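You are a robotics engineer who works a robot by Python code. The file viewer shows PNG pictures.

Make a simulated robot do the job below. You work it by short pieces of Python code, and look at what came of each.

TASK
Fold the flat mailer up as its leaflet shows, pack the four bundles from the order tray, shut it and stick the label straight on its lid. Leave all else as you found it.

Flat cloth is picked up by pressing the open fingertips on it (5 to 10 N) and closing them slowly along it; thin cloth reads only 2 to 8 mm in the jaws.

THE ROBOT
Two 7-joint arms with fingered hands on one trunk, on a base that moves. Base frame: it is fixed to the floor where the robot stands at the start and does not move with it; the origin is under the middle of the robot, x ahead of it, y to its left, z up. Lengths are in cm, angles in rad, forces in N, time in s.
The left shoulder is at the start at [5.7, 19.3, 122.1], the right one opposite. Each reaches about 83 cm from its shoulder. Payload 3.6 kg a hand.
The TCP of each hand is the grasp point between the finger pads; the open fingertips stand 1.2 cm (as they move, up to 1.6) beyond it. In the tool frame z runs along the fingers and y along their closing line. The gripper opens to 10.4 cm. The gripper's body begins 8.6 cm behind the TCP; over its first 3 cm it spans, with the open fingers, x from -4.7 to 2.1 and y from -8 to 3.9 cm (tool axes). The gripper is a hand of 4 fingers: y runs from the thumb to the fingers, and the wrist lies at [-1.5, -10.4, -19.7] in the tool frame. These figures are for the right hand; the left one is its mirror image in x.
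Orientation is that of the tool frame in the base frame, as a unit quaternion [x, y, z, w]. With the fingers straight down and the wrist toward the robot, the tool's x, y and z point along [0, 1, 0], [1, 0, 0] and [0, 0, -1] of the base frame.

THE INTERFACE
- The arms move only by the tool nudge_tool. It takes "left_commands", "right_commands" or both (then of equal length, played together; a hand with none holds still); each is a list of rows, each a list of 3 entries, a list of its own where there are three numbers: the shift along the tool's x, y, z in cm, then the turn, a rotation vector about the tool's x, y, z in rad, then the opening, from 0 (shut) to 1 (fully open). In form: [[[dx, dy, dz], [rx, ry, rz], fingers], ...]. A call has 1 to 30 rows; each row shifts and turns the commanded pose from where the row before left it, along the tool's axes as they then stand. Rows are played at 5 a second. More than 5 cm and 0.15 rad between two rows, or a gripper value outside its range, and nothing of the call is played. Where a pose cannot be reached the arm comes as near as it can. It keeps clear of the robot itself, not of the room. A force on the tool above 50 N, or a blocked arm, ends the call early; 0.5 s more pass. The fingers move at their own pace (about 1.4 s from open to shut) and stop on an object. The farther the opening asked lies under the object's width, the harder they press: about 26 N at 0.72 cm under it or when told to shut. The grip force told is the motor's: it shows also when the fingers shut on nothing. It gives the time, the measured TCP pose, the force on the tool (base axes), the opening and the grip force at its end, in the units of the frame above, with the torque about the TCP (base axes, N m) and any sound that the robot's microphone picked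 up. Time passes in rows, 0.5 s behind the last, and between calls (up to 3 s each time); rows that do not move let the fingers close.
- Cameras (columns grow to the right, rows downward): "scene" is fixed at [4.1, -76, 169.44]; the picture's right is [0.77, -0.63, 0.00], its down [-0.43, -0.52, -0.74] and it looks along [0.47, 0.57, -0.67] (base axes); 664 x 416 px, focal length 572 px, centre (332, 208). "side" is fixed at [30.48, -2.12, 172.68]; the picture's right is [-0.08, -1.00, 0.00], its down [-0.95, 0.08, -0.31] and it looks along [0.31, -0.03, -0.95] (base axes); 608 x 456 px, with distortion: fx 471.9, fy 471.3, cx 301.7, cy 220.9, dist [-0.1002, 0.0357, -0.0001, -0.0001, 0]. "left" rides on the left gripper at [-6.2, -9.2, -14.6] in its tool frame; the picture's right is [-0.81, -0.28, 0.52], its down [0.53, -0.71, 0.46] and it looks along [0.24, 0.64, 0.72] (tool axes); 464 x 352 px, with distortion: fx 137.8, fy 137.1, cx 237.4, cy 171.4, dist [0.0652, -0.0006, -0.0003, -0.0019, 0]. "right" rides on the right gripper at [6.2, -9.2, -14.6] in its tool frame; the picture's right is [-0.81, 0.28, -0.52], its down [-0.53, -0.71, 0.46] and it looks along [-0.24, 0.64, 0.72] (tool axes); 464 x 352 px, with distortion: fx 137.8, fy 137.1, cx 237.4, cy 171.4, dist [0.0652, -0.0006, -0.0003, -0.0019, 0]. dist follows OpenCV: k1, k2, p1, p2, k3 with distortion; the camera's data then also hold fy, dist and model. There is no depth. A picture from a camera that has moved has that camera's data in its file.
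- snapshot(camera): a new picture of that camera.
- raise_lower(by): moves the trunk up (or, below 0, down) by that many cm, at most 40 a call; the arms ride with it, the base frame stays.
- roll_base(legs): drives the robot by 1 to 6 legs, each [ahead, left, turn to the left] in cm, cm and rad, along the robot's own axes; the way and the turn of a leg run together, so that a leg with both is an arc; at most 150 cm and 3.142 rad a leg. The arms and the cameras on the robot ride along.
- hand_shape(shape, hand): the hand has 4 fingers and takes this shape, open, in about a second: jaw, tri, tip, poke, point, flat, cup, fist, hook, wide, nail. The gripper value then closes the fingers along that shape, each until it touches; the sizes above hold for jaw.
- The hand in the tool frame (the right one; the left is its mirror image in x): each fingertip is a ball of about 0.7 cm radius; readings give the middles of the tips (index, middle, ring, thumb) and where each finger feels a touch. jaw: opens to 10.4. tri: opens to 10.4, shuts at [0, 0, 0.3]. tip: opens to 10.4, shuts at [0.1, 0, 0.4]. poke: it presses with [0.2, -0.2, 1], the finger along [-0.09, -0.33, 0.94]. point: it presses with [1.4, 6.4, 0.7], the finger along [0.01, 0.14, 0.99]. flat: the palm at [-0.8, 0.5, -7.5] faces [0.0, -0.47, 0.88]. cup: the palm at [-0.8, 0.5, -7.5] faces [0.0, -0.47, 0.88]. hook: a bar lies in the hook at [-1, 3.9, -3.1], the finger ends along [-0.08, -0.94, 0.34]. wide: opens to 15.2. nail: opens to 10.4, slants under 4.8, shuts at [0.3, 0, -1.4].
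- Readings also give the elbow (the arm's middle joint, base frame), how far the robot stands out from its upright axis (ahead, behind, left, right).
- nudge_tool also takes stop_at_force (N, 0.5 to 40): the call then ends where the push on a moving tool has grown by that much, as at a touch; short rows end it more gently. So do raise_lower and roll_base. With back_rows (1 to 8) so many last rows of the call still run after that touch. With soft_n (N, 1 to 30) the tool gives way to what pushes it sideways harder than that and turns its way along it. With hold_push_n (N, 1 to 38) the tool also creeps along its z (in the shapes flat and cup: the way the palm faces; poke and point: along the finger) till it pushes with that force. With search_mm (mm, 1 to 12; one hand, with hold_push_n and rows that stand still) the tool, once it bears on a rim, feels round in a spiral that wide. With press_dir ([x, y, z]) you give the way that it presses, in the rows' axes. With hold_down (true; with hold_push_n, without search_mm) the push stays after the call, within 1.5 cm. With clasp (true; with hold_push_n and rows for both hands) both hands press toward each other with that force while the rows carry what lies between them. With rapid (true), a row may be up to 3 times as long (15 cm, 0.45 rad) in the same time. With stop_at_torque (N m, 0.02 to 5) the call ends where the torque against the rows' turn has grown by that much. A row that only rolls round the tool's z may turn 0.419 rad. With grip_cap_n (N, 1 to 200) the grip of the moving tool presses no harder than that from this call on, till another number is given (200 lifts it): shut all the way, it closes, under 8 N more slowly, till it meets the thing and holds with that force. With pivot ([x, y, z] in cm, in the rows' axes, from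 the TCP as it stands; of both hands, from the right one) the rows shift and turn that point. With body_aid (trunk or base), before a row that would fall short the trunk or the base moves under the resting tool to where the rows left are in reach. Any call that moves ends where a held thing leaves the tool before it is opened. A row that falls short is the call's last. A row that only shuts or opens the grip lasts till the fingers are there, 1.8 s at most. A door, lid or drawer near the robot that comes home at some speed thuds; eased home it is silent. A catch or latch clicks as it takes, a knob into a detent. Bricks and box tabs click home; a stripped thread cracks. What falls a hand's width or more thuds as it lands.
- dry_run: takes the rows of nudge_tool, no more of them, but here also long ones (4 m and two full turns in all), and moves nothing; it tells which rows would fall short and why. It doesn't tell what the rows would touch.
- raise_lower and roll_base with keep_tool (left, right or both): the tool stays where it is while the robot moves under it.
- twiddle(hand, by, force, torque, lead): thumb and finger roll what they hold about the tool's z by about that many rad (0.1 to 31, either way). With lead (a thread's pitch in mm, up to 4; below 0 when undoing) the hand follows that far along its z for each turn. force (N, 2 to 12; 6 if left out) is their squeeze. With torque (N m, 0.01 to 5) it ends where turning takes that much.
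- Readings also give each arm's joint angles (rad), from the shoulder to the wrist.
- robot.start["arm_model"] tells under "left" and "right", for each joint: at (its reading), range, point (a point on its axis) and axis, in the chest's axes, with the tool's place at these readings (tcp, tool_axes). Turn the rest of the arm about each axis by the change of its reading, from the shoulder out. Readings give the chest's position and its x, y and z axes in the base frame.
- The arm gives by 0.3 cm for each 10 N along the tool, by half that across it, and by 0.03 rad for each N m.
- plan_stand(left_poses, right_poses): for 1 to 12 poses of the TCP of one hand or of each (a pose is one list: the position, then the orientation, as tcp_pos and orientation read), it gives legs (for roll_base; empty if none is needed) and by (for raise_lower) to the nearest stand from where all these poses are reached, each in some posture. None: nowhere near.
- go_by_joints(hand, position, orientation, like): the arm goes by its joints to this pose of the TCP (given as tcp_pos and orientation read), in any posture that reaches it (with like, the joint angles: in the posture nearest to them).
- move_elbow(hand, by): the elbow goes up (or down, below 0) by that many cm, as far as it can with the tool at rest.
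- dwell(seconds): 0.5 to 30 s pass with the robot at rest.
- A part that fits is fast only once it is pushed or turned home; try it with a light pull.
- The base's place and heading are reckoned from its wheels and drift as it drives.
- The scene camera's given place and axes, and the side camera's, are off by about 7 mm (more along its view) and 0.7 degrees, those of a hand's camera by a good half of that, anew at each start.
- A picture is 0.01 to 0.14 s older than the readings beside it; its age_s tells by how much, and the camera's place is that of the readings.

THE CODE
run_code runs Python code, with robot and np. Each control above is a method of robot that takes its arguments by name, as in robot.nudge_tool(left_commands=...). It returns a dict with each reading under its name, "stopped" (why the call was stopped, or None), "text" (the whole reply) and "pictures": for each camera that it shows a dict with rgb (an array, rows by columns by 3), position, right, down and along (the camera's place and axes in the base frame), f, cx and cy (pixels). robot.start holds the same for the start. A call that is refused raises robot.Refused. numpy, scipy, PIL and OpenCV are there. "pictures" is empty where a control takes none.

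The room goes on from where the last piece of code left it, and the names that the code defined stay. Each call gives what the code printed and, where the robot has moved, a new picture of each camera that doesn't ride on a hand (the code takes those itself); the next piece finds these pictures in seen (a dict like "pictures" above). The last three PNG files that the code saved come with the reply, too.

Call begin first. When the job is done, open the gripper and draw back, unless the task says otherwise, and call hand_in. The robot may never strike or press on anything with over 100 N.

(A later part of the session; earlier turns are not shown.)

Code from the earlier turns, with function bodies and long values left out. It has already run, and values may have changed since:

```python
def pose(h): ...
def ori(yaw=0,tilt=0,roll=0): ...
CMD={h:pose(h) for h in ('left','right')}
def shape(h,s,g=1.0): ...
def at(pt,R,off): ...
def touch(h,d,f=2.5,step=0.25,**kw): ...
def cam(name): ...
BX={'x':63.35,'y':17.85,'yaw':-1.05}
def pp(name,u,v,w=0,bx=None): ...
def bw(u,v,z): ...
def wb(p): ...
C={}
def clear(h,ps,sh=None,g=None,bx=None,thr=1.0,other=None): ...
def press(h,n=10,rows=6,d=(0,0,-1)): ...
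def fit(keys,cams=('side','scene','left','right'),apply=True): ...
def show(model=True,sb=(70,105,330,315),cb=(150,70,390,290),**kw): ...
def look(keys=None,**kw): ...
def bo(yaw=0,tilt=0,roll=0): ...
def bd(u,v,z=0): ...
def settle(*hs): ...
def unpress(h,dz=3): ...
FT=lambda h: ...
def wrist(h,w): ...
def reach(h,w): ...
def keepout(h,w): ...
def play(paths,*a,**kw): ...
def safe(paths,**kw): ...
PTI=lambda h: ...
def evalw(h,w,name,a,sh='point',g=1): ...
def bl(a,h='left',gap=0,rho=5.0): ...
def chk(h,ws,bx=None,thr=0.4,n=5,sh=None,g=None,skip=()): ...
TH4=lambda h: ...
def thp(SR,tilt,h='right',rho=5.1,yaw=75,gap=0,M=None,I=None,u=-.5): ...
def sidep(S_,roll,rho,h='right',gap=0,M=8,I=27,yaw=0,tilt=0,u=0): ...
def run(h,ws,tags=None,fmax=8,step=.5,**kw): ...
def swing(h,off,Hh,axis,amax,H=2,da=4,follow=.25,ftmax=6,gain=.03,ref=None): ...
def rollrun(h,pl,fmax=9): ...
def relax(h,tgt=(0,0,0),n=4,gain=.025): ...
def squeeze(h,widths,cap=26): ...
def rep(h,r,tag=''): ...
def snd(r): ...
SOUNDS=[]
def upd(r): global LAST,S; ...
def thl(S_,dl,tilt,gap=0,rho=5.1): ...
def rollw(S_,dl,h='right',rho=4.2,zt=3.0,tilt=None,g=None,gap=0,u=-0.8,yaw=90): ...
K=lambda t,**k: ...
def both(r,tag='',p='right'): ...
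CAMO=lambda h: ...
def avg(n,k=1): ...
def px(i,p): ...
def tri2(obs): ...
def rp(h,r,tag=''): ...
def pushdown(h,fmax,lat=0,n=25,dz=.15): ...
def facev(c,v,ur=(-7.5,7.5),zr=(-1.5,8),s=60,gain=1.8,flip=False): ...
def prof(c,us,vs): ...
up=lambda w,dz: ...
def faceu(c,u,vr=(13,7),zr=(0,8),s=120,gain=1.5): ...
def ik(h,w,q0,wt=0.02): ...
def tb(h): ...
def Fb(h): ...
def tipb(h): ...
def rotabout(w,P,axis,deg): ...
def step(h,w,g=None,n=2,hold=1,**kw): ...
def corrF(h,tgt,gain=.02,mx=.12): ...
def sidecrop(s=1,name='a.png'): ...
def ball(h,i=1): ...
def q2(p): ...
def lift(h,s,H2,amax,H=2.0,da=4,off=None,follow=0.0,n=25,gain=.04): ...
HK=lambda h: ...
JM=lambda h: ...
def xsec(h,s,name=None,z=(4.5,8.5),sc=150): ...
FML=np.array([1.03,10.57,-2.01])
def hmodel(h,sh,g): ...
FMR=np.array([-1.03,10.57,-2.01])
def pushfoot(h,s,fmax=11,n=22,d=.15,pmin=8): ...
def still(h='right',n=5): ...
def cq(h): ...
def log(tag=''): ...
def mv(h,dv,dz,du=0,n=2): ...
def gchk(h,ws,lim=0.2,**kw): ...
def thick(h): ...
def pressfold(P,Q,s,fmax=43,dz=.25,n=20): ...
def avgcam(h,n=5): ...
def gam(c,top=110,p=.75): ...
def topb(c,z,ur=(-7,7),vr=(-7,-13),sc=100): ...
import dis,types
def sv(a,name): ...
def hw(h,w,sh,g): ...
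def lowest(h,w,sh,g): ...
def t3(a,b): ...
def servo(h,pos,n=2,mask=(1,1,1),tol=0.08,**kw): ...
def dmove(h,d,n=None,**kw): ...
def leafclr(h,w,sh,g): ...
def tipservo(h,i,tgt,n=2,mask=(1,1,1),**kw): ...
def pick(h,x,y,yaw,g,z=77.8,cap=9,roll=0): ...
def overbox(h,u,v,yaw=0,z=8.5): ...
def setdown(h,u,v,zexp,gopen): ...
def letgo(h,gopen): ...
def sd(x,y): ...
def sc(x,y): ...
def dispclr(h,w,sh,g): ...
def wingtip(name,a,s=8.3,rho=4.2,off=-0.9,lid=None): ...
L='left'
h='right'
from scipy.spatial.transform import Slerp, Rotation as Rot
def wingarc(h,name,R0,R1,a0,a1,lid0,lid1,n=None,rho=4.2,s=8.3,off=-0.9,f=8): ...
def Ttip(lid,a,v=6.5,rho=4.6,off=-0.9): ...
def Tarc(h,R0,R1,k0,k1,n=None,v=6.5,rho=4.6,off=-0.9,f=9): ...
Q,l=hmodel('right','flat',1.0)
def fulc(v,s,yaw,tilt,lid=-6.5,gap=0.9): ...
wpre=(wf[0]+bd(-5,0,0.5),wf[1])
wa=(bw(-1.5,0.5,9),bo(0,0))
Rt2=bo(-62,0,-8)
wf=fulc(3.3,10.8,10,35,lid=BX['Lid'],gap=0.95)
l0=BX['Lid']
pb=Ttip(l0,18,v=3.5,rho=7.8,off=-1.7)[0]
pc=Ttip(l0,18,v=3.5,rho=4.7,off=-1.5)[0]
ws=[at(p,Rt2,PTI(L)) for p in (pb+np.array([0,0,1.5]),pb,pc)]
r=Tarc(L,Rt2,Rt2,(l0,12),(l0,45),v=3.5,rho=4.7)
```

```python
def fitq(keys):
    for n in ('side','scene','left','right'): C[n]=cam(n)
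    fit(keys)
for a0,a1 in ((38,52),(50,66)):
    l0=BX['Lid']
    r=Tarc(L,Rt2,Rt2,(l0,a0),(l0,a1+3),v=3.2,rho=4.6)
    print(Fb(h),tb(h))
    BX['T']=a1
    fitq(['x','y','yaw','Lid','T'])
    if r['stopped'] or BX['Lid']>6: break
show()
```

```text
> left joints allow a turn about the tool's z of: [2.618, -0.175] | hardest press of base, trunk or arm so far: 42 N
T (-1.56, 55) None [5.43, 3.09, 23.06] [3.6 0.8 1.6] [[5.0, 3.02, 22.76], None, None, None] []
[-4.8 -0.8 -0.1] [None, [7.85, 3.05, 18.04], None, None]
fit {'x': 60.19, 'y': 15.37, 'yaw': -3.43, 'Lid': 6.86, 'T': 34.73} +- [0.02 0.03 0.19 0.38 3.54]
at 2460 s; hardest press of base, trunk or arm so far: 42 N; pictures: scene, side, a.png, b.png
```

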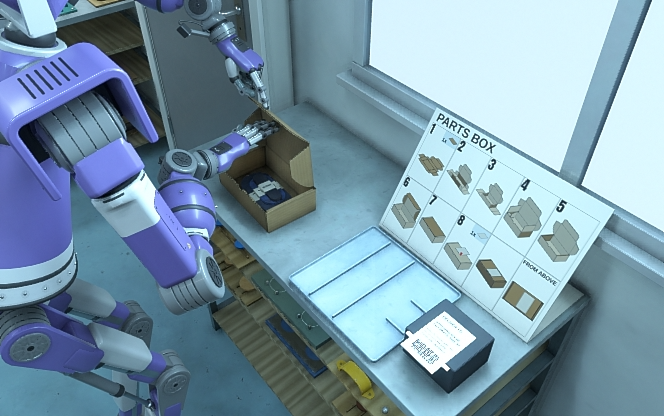

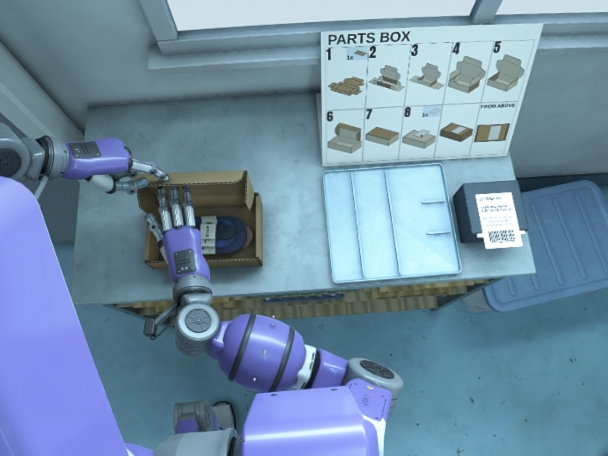

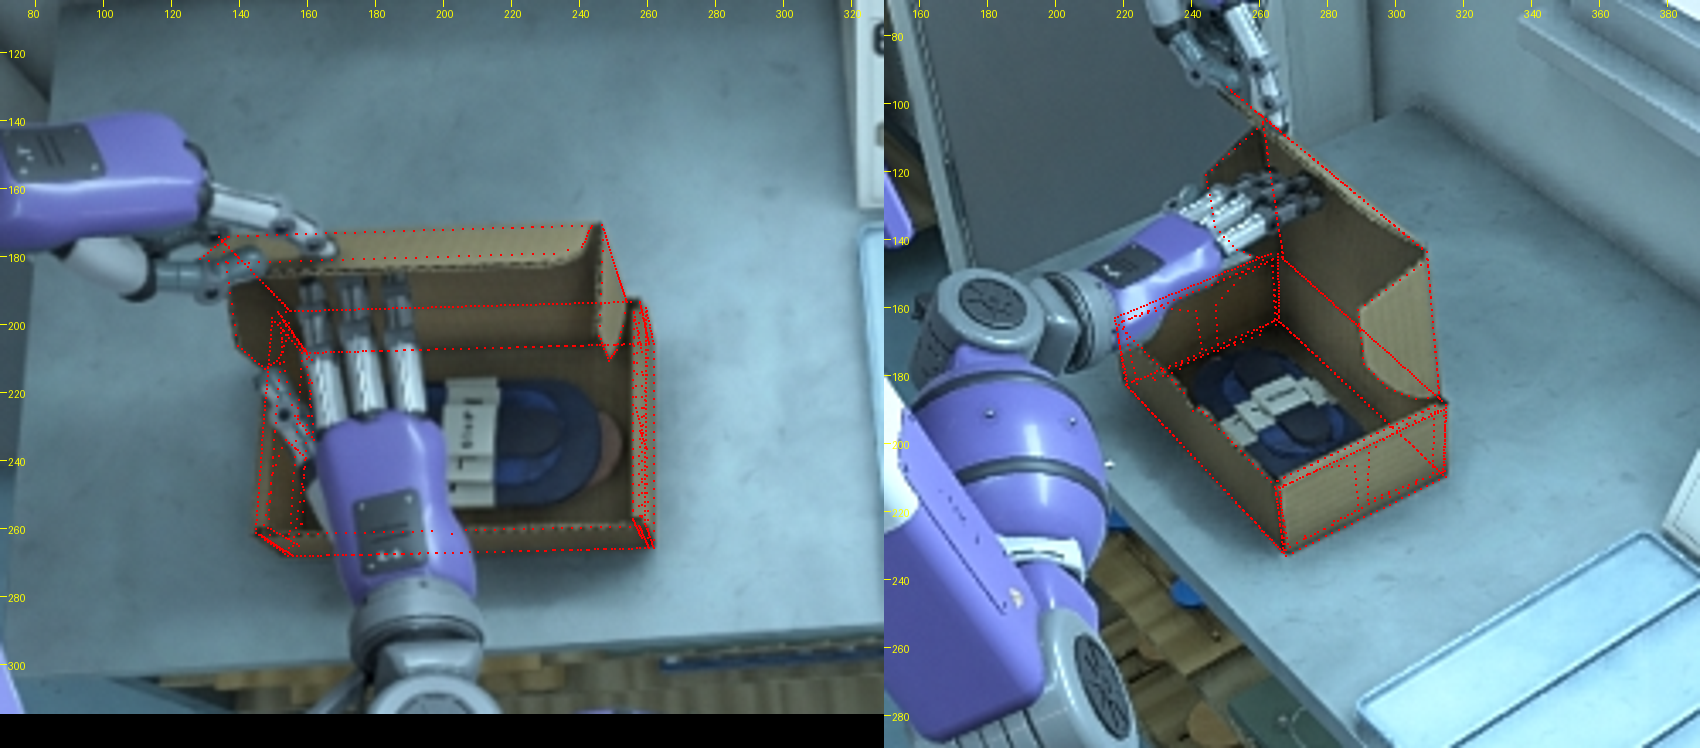

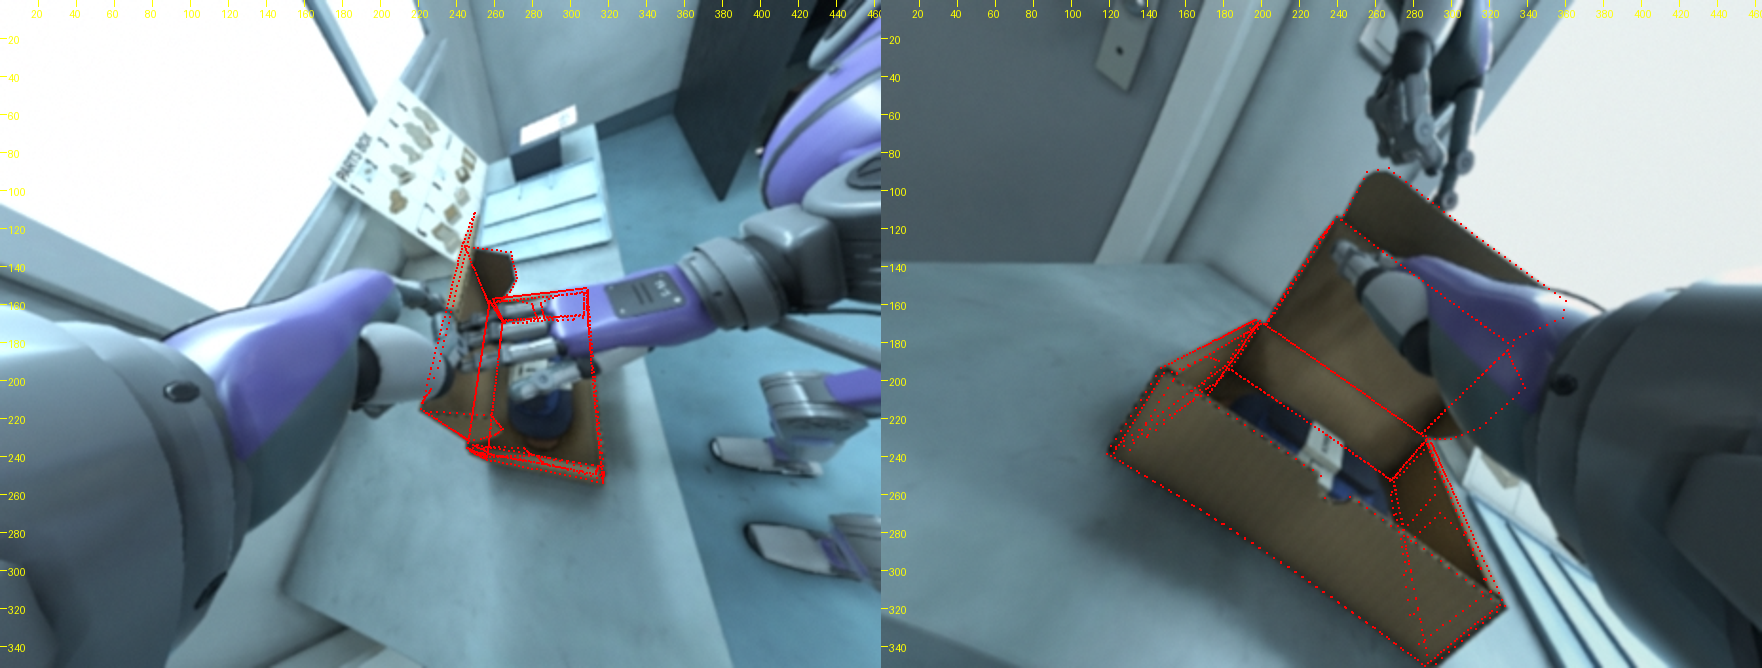

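```python
r=Tarc(L,Rt2,Rt2,(6.9,33),(3,5),v=3.2,rho=4.7)
r=dmove(L,bd(1,0,4),n=4)
r=dmove(h,bd(-9,0,0),n=6)
r=safe({L:[at(bw(3,16,28),bo(-60,10,0),PTI(L)),at(bw(-2,19,22),bo(-60,20,0),PTI(L))]},step=2.5)
BX['Lid']=-2;BX['T']=20
look(['x','y','yaw','B','Lid','T'])
```

```text
> left joints allow a turn about the tool's z of: [1.745, -0.349] | hardest press of base, trunk or arm so far: 42 N
T (3, 5) None [7.74, 3.1, 23.96] [-0.1 -0.3  0.1] [] []
fit {'x': 60.39, 'y': 15.45, 'yaw': -3.12, 'B': 87.42, 'Lid': -0.9, 'T': 26.67} +- [0.04 0.05 0.34 0.21 0.27 0.75]
at 2467 s; hardest press of base, trunk or arm so far: 42 N; pictures: scene, side, a.png, b.png
```

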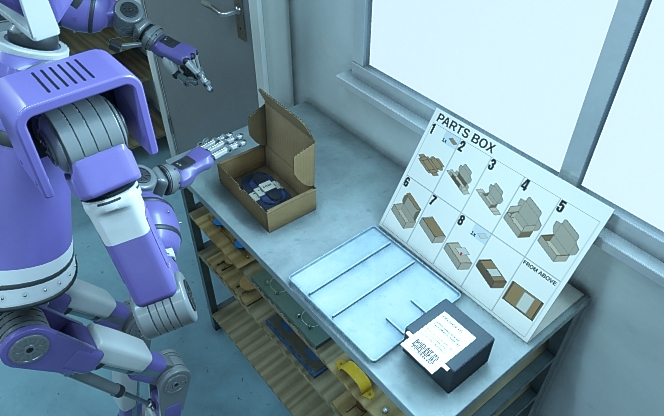

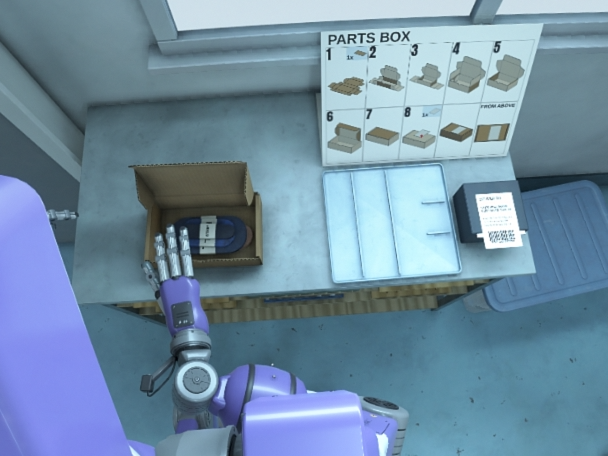

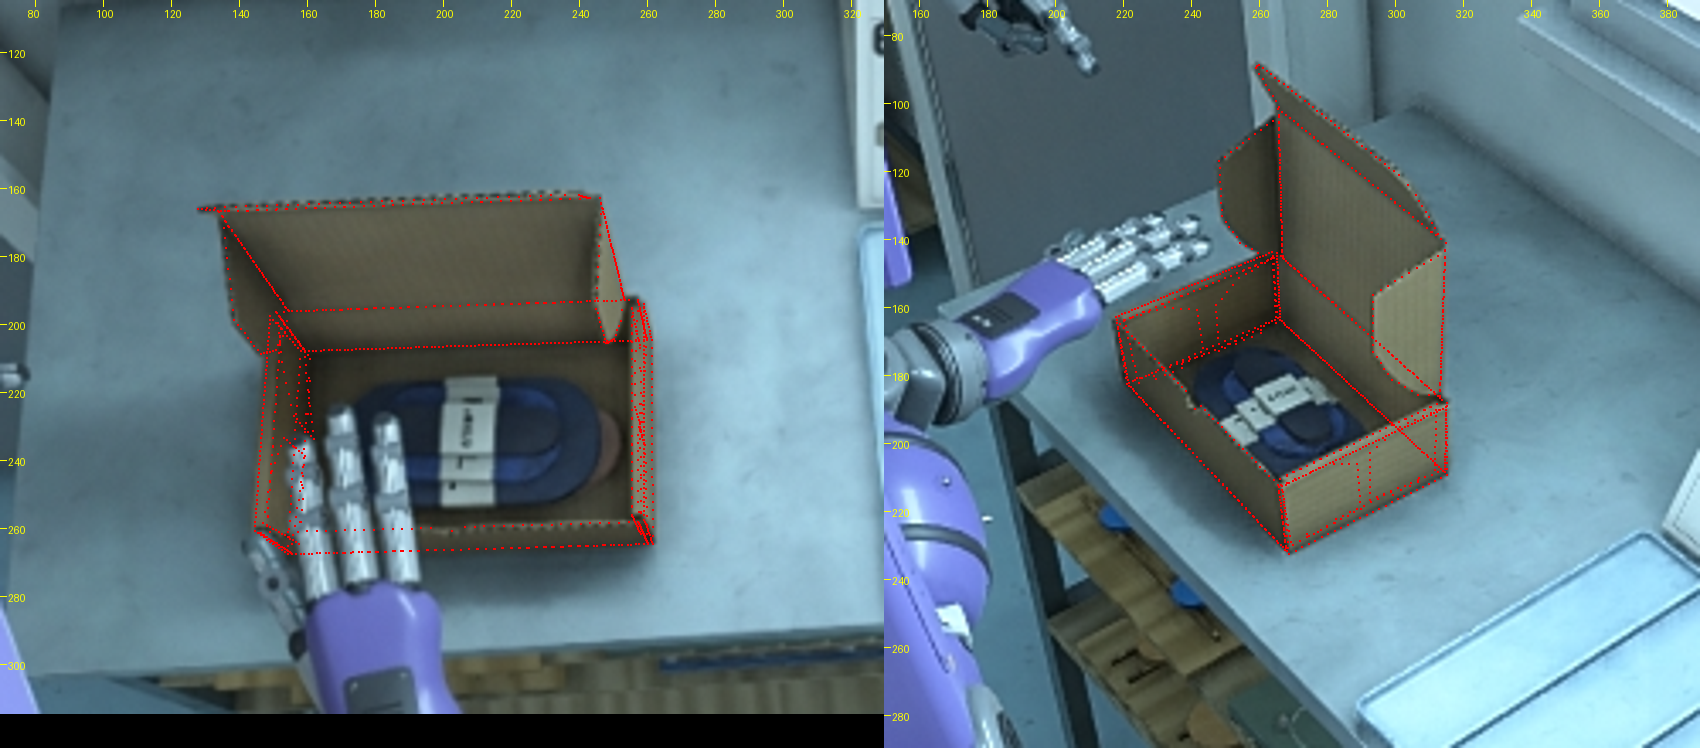

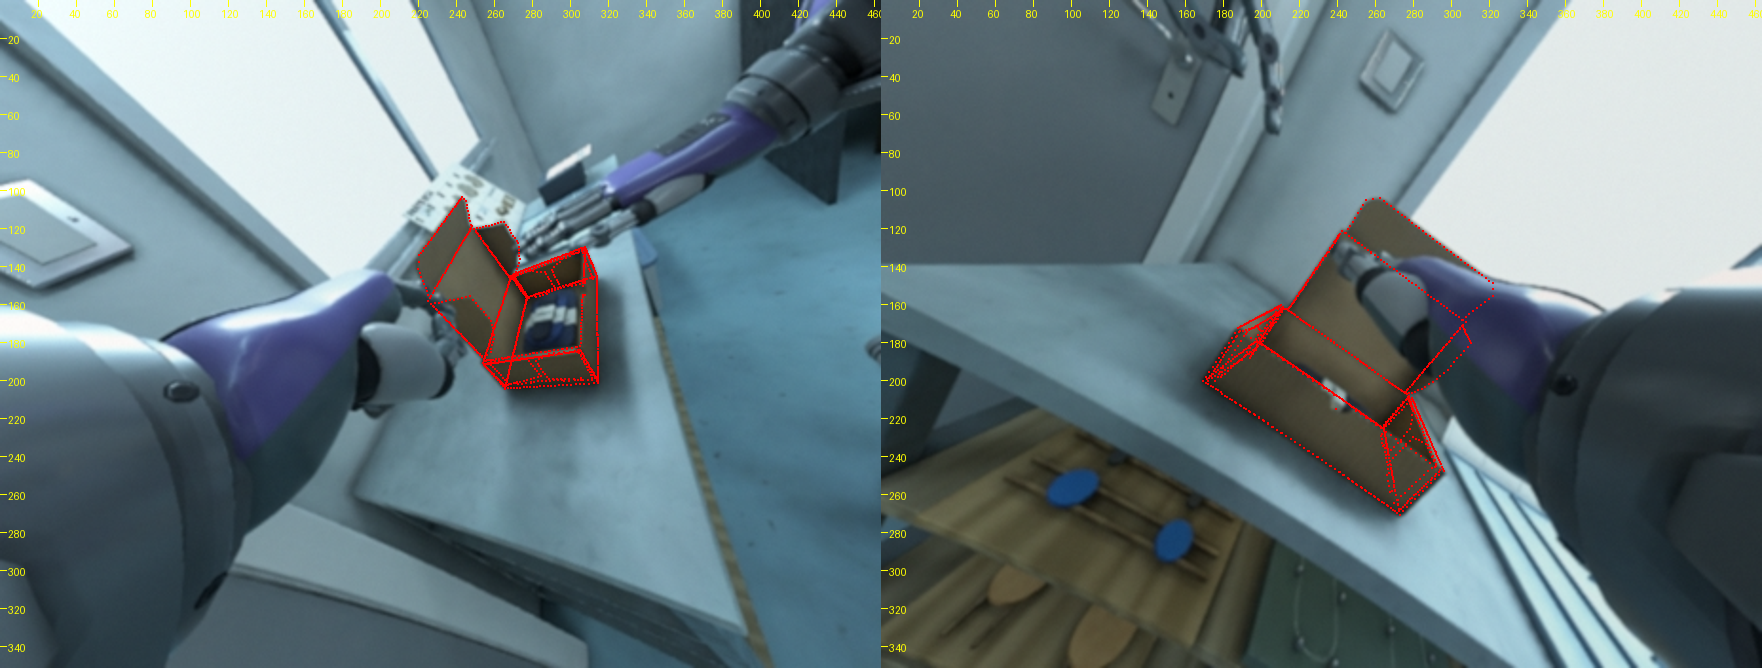

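```python
Rf=bo(-85,27)
wl1=at(bw(-3.8,13,13),Rf,FML); wl2=at(bw(-3.8,8.8,10),Rf,FML); wl3=at(bw(-3.8,8.8,7.9),Rf,FML)
wl0=at(bw(-3.8,16,16),bo(-75,25),FML)
print([reach(L,w) for w in (wl0,wl1,wl3)],[keepout(L,w) for w in (wl0,wl1,wl3)],wrist(L,wl3))
print(chk(L,[wl0],sh='point',g=1.0,thr=1.5))
for w in (wl0,wl1,wl2,wl3): print(clear(L,w,'flat',1.0,thr=1.5))
def edgeE(lid,a,v=0): return pp('T',31.4,v,0,dict(BX,Lid=lid,T=a))
fd=np.array([0,0.763,0.646]); pn=np.array([0,-0.646,0.763])
EO=FMR-2.4*fd+0.8*pn
for lid,a,t in ((-1,27,40),(-1,45,42),(-1,70,46),(-1,92,52)):
    w=at(edgeE(lid,a,-1.5),bo(5,t,-4),EO)
    print(lid,a,wb(edgeE(lid,a)).round(1),reach(h,w),wrist(h,w).round(0),clear(h,w,'flat',1.0,dict(BX,Lid=lid,T=a),thr=1.5))
```

```text
[45.0, 49.3, 50.8] [[], [], []] [56.67 51.16 90.14]
{}
{}
{}
{}
{'F-index': 0.4, 'FL-mid': 1.1, 'FL-index': 0.6, 'SL-mid': 0.6, 'SL-index': 0.4, 'ML-mid': 0.4, 'ML-index': 0.2, 'IL-mid': 0.4, 'IL-index': 0.2}
-1 27 [ 5.5  0.  24.4] 33.0 [ 41.  12. 101.] {'T-mid': -0.3, 'T-index': -0.9}
-1 45 [ 4.   0.  23.5] 33.3 [39. 12. 99.] {'T-mid': -0.3, 'T-index': -0.9}
-1 70 [ 2.6  0.  21.5] 35.2 [38. 12. 96.] {'T-mid': -0.3, 'T-index': -0.9}
-1 92 [ 2.1  0.  19.4] 38.7 [38. 12. 91.] {'T-mid': -0.4, 'T-index': -0.9}
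at 2467 s; hardest press of base, trunk or arm so far: 42 N; pictures: none, as the robot has not moved
```

```python
r=safe({L:[wl0]},step=2.5); shape(L,'flat',1.0)
r=safe({L:[wl1,wl2]},step=2.0)
r=touch(L,(0,0,-3.5),f=3); print(r['stopped'],tipb(L),tb(L))
r=press(L,8); print(Fb(L),tb(L))
Re=bo(5,40,-2)
we=at(edgeE(-0.9,26.7,-1.5),Re,EO)
wa=(we[0]+bd(-8,0,3),Re); wb2=(we[0]+bd(0,0,2.2),Re)
print(chk(h,[wa,wb2],sh='flat',g=1.0,thr=1.5),reach(h,wa))
r=safe({h:[wa,wb2]},step=2.0)
servo(h,wb2[0],n=1)
r=touch(h,(0,0,-2.8),f=2); print(r['stopped'],tipb(h),tb(h),Fb(h),(pose(h)[0]-we[0]).round(2))
look(['Lid','T'])
```

```text
stopped in row 12 (left hand): the force on the tool changed by as much as was asked; the commanded pose now lies on the row's line, as far along as the tool got [[-6.12, 9.64, 7.03], [-3.77, 8.75, 7.35], [-1.56, 9.88, 7.33], [-9.48, 13.89, 7.42]] [[-6.12, 11.17, 6.63], None, None, None]
[ 0.9 -1.9  3.8] [[-6.4, 10.62, 6.59], [-4.08, 10.9, 6.57], [-1.93, 10.88, 6.59], None]
{'T-index': (1.4, 1)} 27.0
stopped in row 11 (right hand): the force on the tool changed by as much as was asked; the commanded pose now lies on the row's line, as far along as the tool got [[6.42, 0.87, 25.08], [7.75, -1.3, 25.45], [7.04, -3.59, 25.34], [1.77, 3.35, 24.15]] [[5.29, 0.81, 24.77], None, None, None] [-0.   0.5  1. ] [-0.19  0.07  0.23]
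fit {'Lid': -0.82, 'T': 28.62} +- [0.34 1.54]
at 2483 s; hardest press of base, trunk or arm so far: 42 N; pictures: scene, side, a.png, b.png
```

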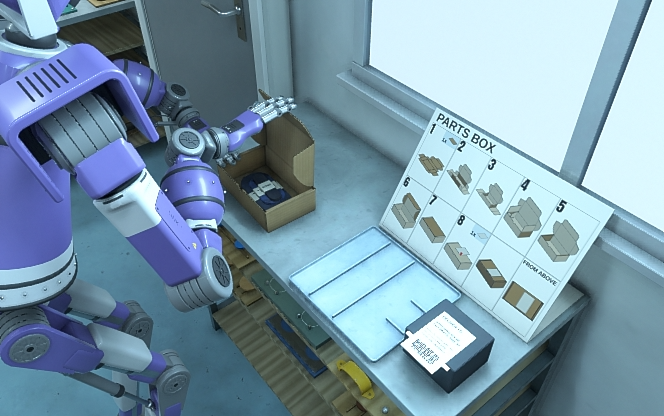

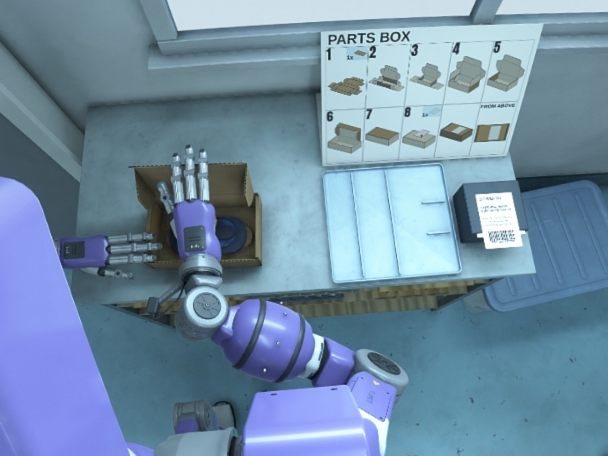

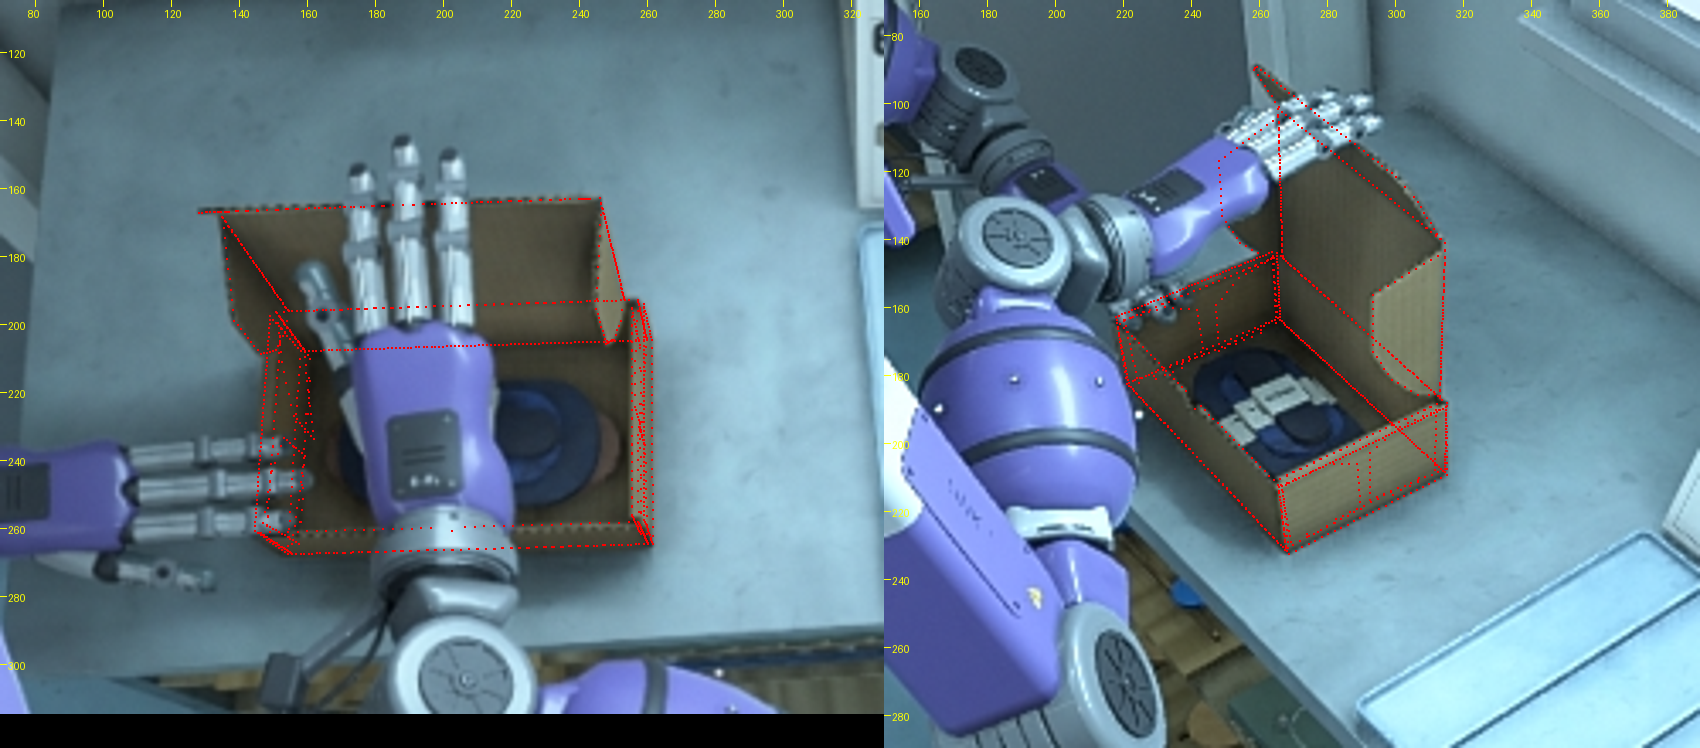

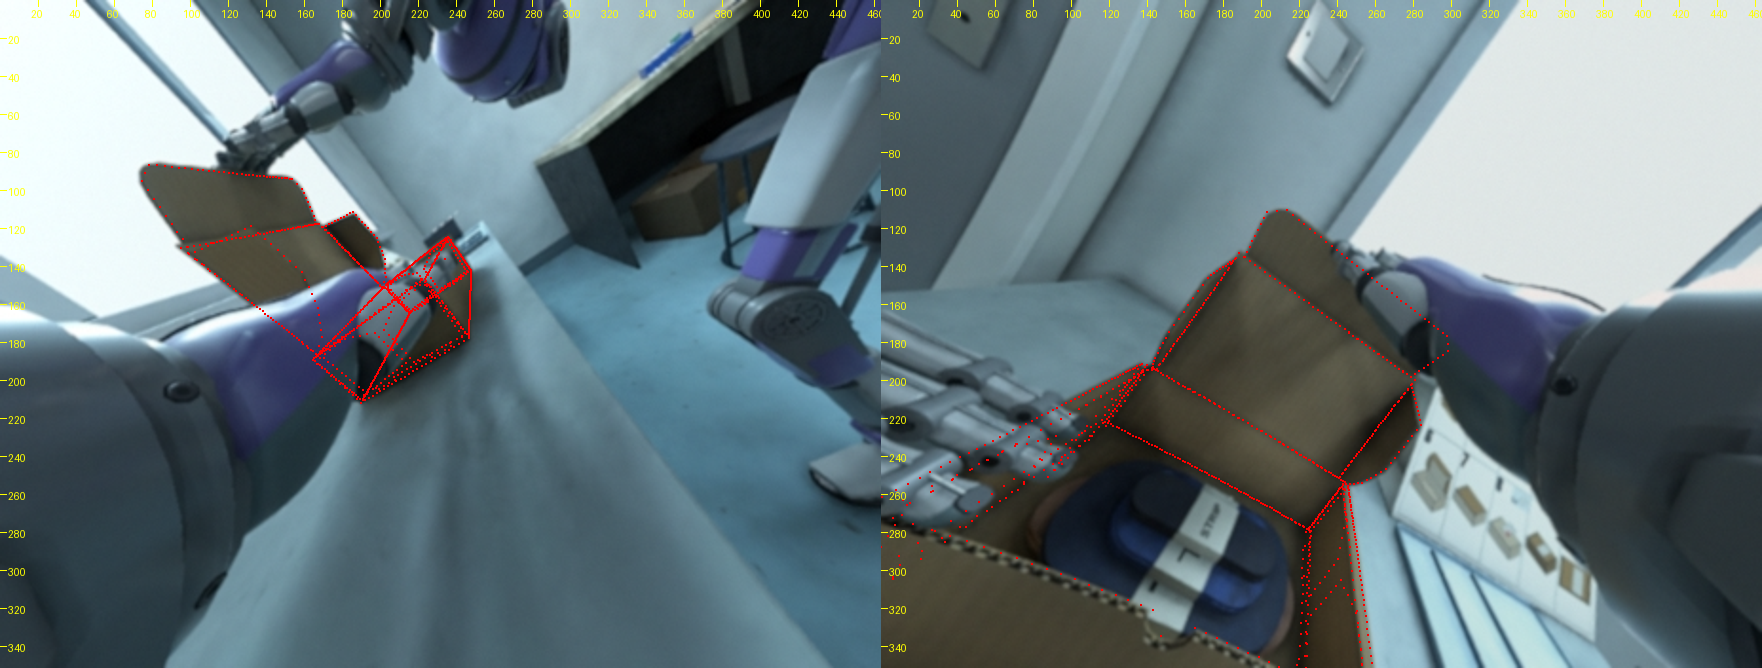

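```python
mv(L,0,-0.3); print(Fb(L))
D0=CMD[h][0]-at(edgeE(-0.9,28,-1.5),Re,EO)[0]; print(D0)
def Earc(k0,k1,n=None,f=14,v=-1.5):
    (l0,a0,t0),(l1,a1,t1)=k0,k1
    if n is None: n=max(2,int(np.ceil(max(abs(a1-a0)/4,abs(l1-l0)/2.5))))
    ws=[]
    for k in range(1,n+1):
        x=k/n; w=at(edgeE(l0+(l1-l0)*x,a0+(a1-a0)*x,v),bo(5,t0+(t1-t0)*x,-2),EO); ws.append((w[0]+D0,w[1]))
    r=play({h:ws},step=1.0,stop_at_force=f)
    print('E',k1,r['stopped'],Fb(h),tb(h),Fb(L),SOUNDS)
    return r
r=Earc((-1,28,40),(-2,45,41))
r=Earc((-2,45,41),(-3,65,44))
BX['T']=60
look(['x','y','yaw','B','Lid','T'])
```

```text
[ 1.1 -1.5 13.5]
[-0.07  0.07  0.29]
Traceback (most recent call last):
  File "code286", line 12, in <module>
    r=Earc((-1,28,40),(-2,45,41))
  File "code286", line 8, in Earc
    x=k/n; w=at(edgeE(l0+(l1-l0)*x,a0+(a1-a0)*x,v),bo(5,t0+(t1-t0)*x,-2),EO); ws.append((w[0]+D0,w[1]))
                                                   ~~^^^^^^^^^^^^^^^^^^^
  File "code28", line 3, in bo
    def bo(yaw=0,tilt=0,roll=0): return ori(yaw+BX['yaw'],tilt,roll)
                                        ~~~^^^^^^^^^^^^^^^^^^^^^^^^^
  File "code8", line 4, in ori
    return Rot.from_euler('z',yaw,degrees=True)*Rot.from_euler('x',roll,degrees=True)*Rot.from_euler('y',-tilt,degrees=True)*D0
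           ~~~~~~~~~~~~~~~~~~~~~~~~~~~~~~~~~~~~~~~~~~~~~~~~~~~~~~~~~~~~~~~~~~~~~~~~~~~~~~~~~~~~~~~~~~~~~~~~~~~~~~~~~~~~~~~~~^~~
TypeError: Argument 'other' has incorrect type (expected scipy.spatial.transform._rotation.Rotation, got numpy.ndarray)
at 2484 s; hardest press of base, trunk or arm so far: 42 N; pictures: scene, side
```

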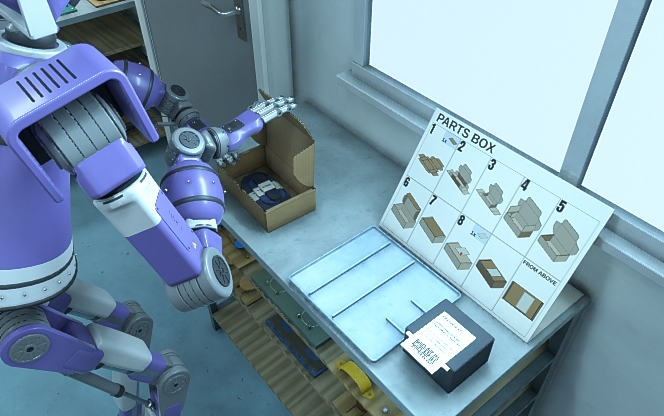

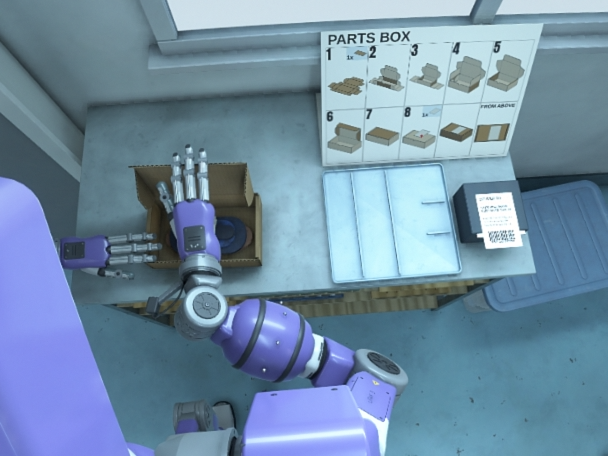

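```python
DE=D0.copy()
D0=Rot.from_matrix(np.array([[0,1,0],[1,0,0],[0,0,-1.]]).T)
print((ori(0,0).as_matrix()).round(2), (bo(5,40,-2).inv()*CMD[h][1]).magnitude())
import builtins
def gl(code):
    s=set()
    for ins in dis.get_instructions(code):
        if ins.opname in('LOAD_GLOBAL',): s.add(ins.argval)
    for c in code.co_consts:
        if isinstance(c,types.CodeType): s|=gl(c)
    return s
use={}
for n,f in list(globals().items()):
    if isinstance(f,types.FunctionType) and f.__globals__ is globals():
        for g_ in gl(f.__code__):
            if g_ in globals() and not isinstance(globals()[g_],(types.FunctionType,types.ModuleType,type)): use.setdefault(g_,[]).append(n)
print({k:(type(globals()[k]).__name__,v[:4]) for k,v in use.items()})
```

```text
[[ 0.  1.  0.]
 [ 1.  0.  0.]
 [ 0.  0. -1.]] 0.002355632255900229
{'ca': ('dict', ['sd']), 'cc': ('dict', ['sc']), 'S': ('dict', ['upd', 'pose', 'tips', 'brief']), 'SOUNDS': ('list', ['upd', 'pushdown', 'pushfoot', 'pressfold']), 'robot': ('Robot', ['snap', 'shape', 'press', '_play']), 'AM': ('dict', ['fk']), 'RNG': ('dict', ['ik']), 'D0': ('Rotation', ['ori', 'Earc']), 'CMD': ('dict', ['resync', 'play', 'go', 'rel']), 'G': ('dict', ['shape', 'hworld', 'press', '_play']), 'LAST': ('dict', ['tch']), 'YR': ('tuple', ['feat', 'w2p', 'p2w']), 'ZC': ('float', ['feat']), 's': ('float', ['feat', 'w2p', 'p2w']), 'XR': ('tuple', ['feat', 'w2p', 'p2w']), 'PAN': ('dict', ['f', 'PT', 'polys', 'pdist']), 'ZT': ('float', ['f', 'PT', 'bw', 'clear']), 'DC': ('dict', ['cam', 'fix']), 'seen': ('dict', ['fix']), 'ctr': ('ndarray', ['prof']), 'eu': ('ndarray', ['prof']), 'ev': ('ndarray', ['prof']), 'BX': ('dict', ['PT', 'arc', 'solve', 'fit']), 'C': ('dict', ['look', 'solve', 'fit', 'show']), 'FG': ('dict', ['_hm']), 'Z': ('list',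 ['px']), 'FM': ('ndarray', ['lift']), 'FMh': ('dict', ['cq']), 'c2': ('dict', ['t3']), 'c3': ('dict', ['t3']), 'FMR': ('ndarray', ['fulc']), 'EO': ('ndarray', ['Earc']), 'h': ('str', ['Earc']), 'L': ('str', ['Earc'])}
at 2484 s; hardest press of base, trunk or arm so far: 42 N; pictures: none, as the robot has not moved
```

```python
def Earc(k0,k1,n=None,f=14,v=-1.5):
    h='right';L='left'
    (l0,a0,t0),(l1,a1,t1)=k0,k1
    if n is None: n=max(2,int(np.ceil(max(abs(a1-a0)/4,abs(l1-l0)/2.5))))
    ws=[]
    for k in range(1,n+1):
        x=k/n; w=at(edgeE(l0+(l1-l0)*x,a0+(a1-a0)*x,v),bo(5,t0+(t1-t0)*x,-2),EO); ws.append((w[0]+DE,w[1]))
    r=play({h:ws},step=1.0,stop_at_force=f)
    print('E',k1,r['stopped'],Fb(h),tb(h),Fb(L),SOUNDS)
    return r
r=Earc((-1,28,40),(-2,45,41))
if not r['stopped']: r=Earc((-2,45,41),(-3,65,44))
BX['T']=60
look(['x','y','yaw','B','Lid','T'])
```

```text
> right joints allow a turn about the tool's z of: [1.222, -5.061] | hardest press of base, trunk or arm so far: 42 N
E (-2, 45, 41) None [-0.1  0.5  4.8] [[4.06, 0.69, 24.23], None, [4.11, -3.69, 24.1], None] [ 0.9 -1.8 10.8] []
  > right joints allow a turn about the tool's z of: [1.047, -4.712] | hardest press of base, trunk or arm so far: 42 N
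E (-3, 65, 44) None [-0.7  0.2  6. ] [[3.11, 0.78, 22.47], None, [3.02, -3.66, 22.31], None] [-0.2 -1.3 11.8] []
fit {'x': 59.93, 'y': 15.56, 'yaw': -3.57, 'B': 83.44, 'Lid': 1.29, 'T': 66.48} +- [0.02 0.03 0.16 0.26 0.37 1.58]
at 2488 s; hardest press of base, trunk or arm so far: 42 N; pictures: scene, side, a.png, b.png
```

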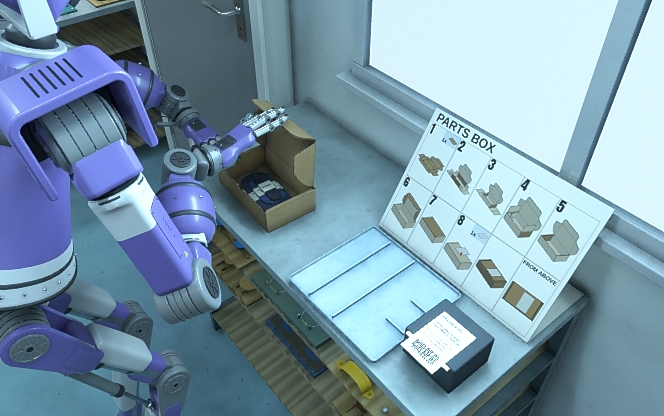

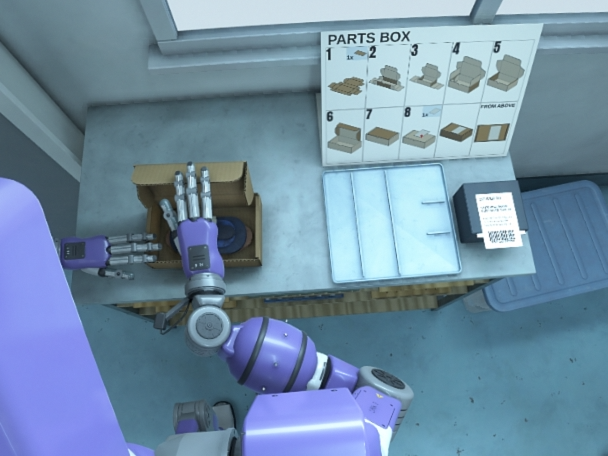

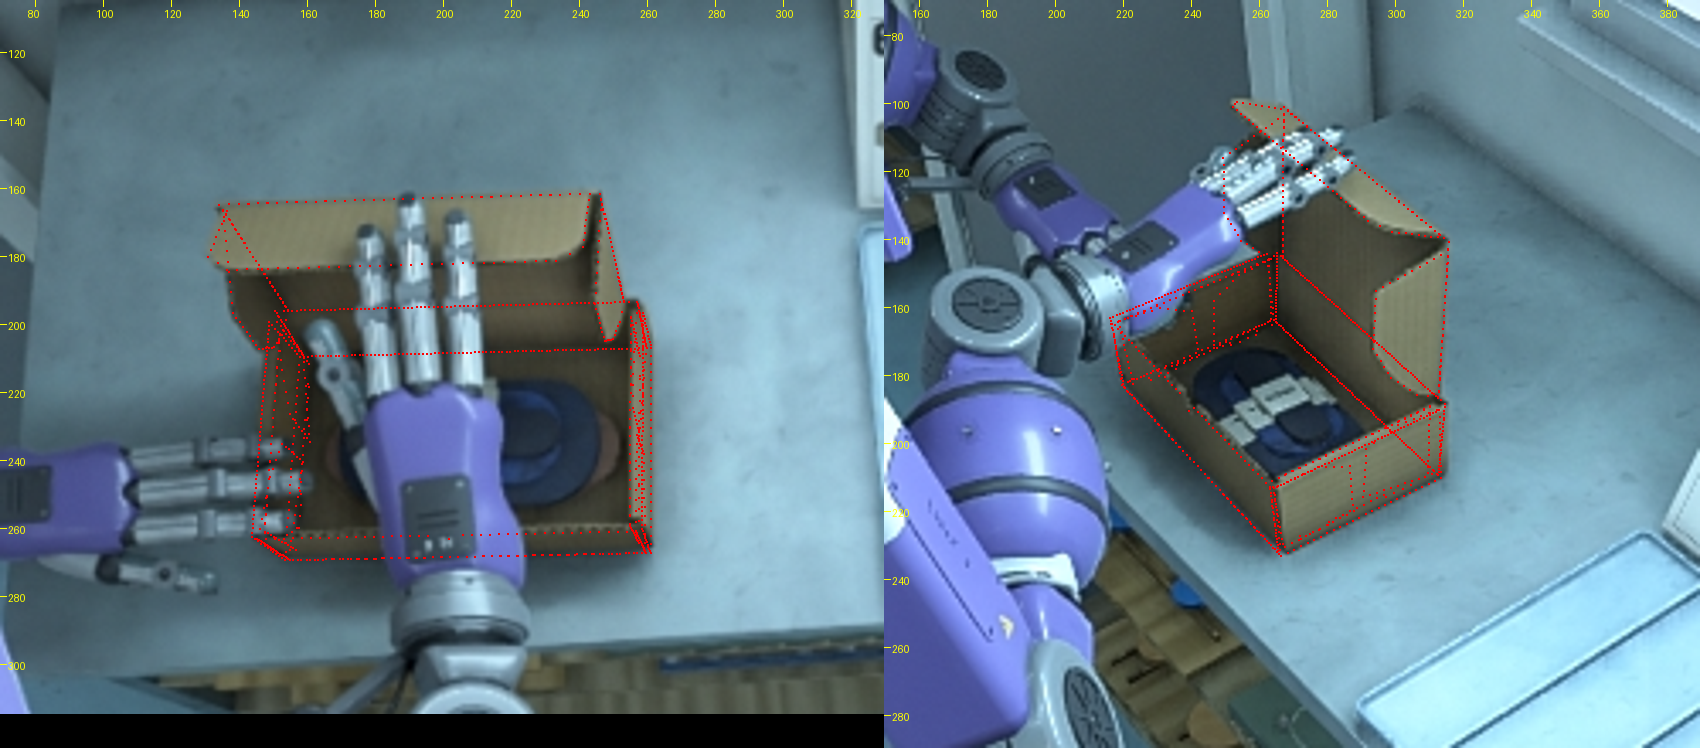

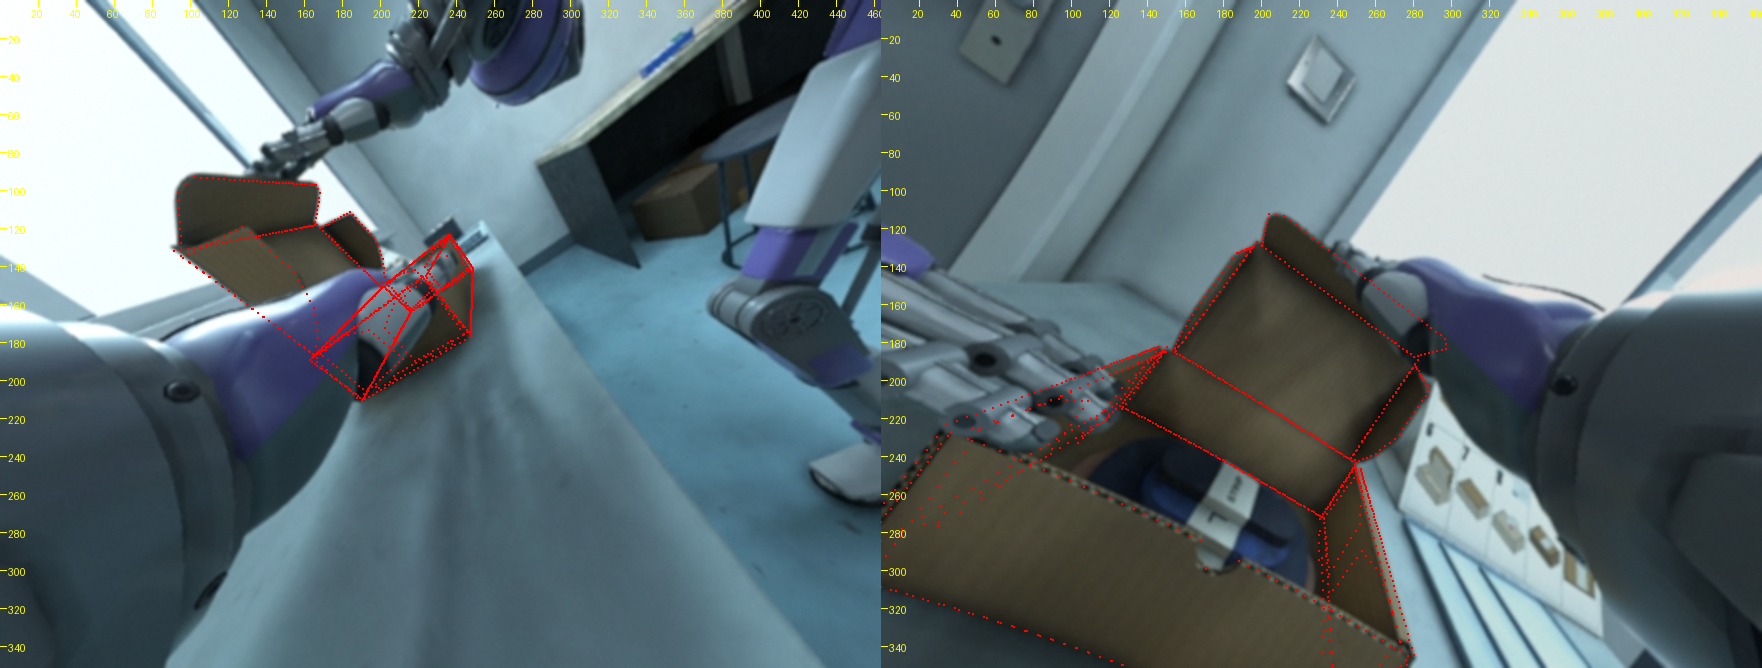

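```python
BX.update(x=60.39,y=15.45,yaw=-3.12,B=87.4)
r=Earc((-3,65,44),(-4,90,49))
BX.update(Lid=-3,T=90)
fitq(['Lid','T'])
if not r['stopped']:
    r=Earc((-4,90,49),(-2,45,42),n=7)
    r=dmove(h,(0,0,1.5),n=2)
BX.update(Lid=-2,T=58)
look(['Lid','T'])
```

```text
> right joints allow a turn about the tool's z of: [1.047, -4.014] | hardest press of base, trunk or arm so far: 42 N
E (-4, 90, 49) None [-2.2 -0.3  5. ] [[2.6, 0.66, 20.43], None, [2.54, -3.75, 20.26], None] [ 0.6 -3.2 11.5] []
fit {'Lid': -3.6, 'T': 90.93} +- [0.36 1.29]
  > right joints allow a turn about the tool's z of: [1.222, -5.061] | hardest press of base, trunk or arm so far: 42 N
E (-2, 45, 42) None [0.4 0.2 0.2] [] [-0.1 -1.4 12.3] []
fit {'Lid': -2.89, 'T': 56.12} +- [0.38 1.07]
at 2494 s; hardest press of base, trunk or arm so far: 42 N; pictures: scene, side, a.png, b.png
```

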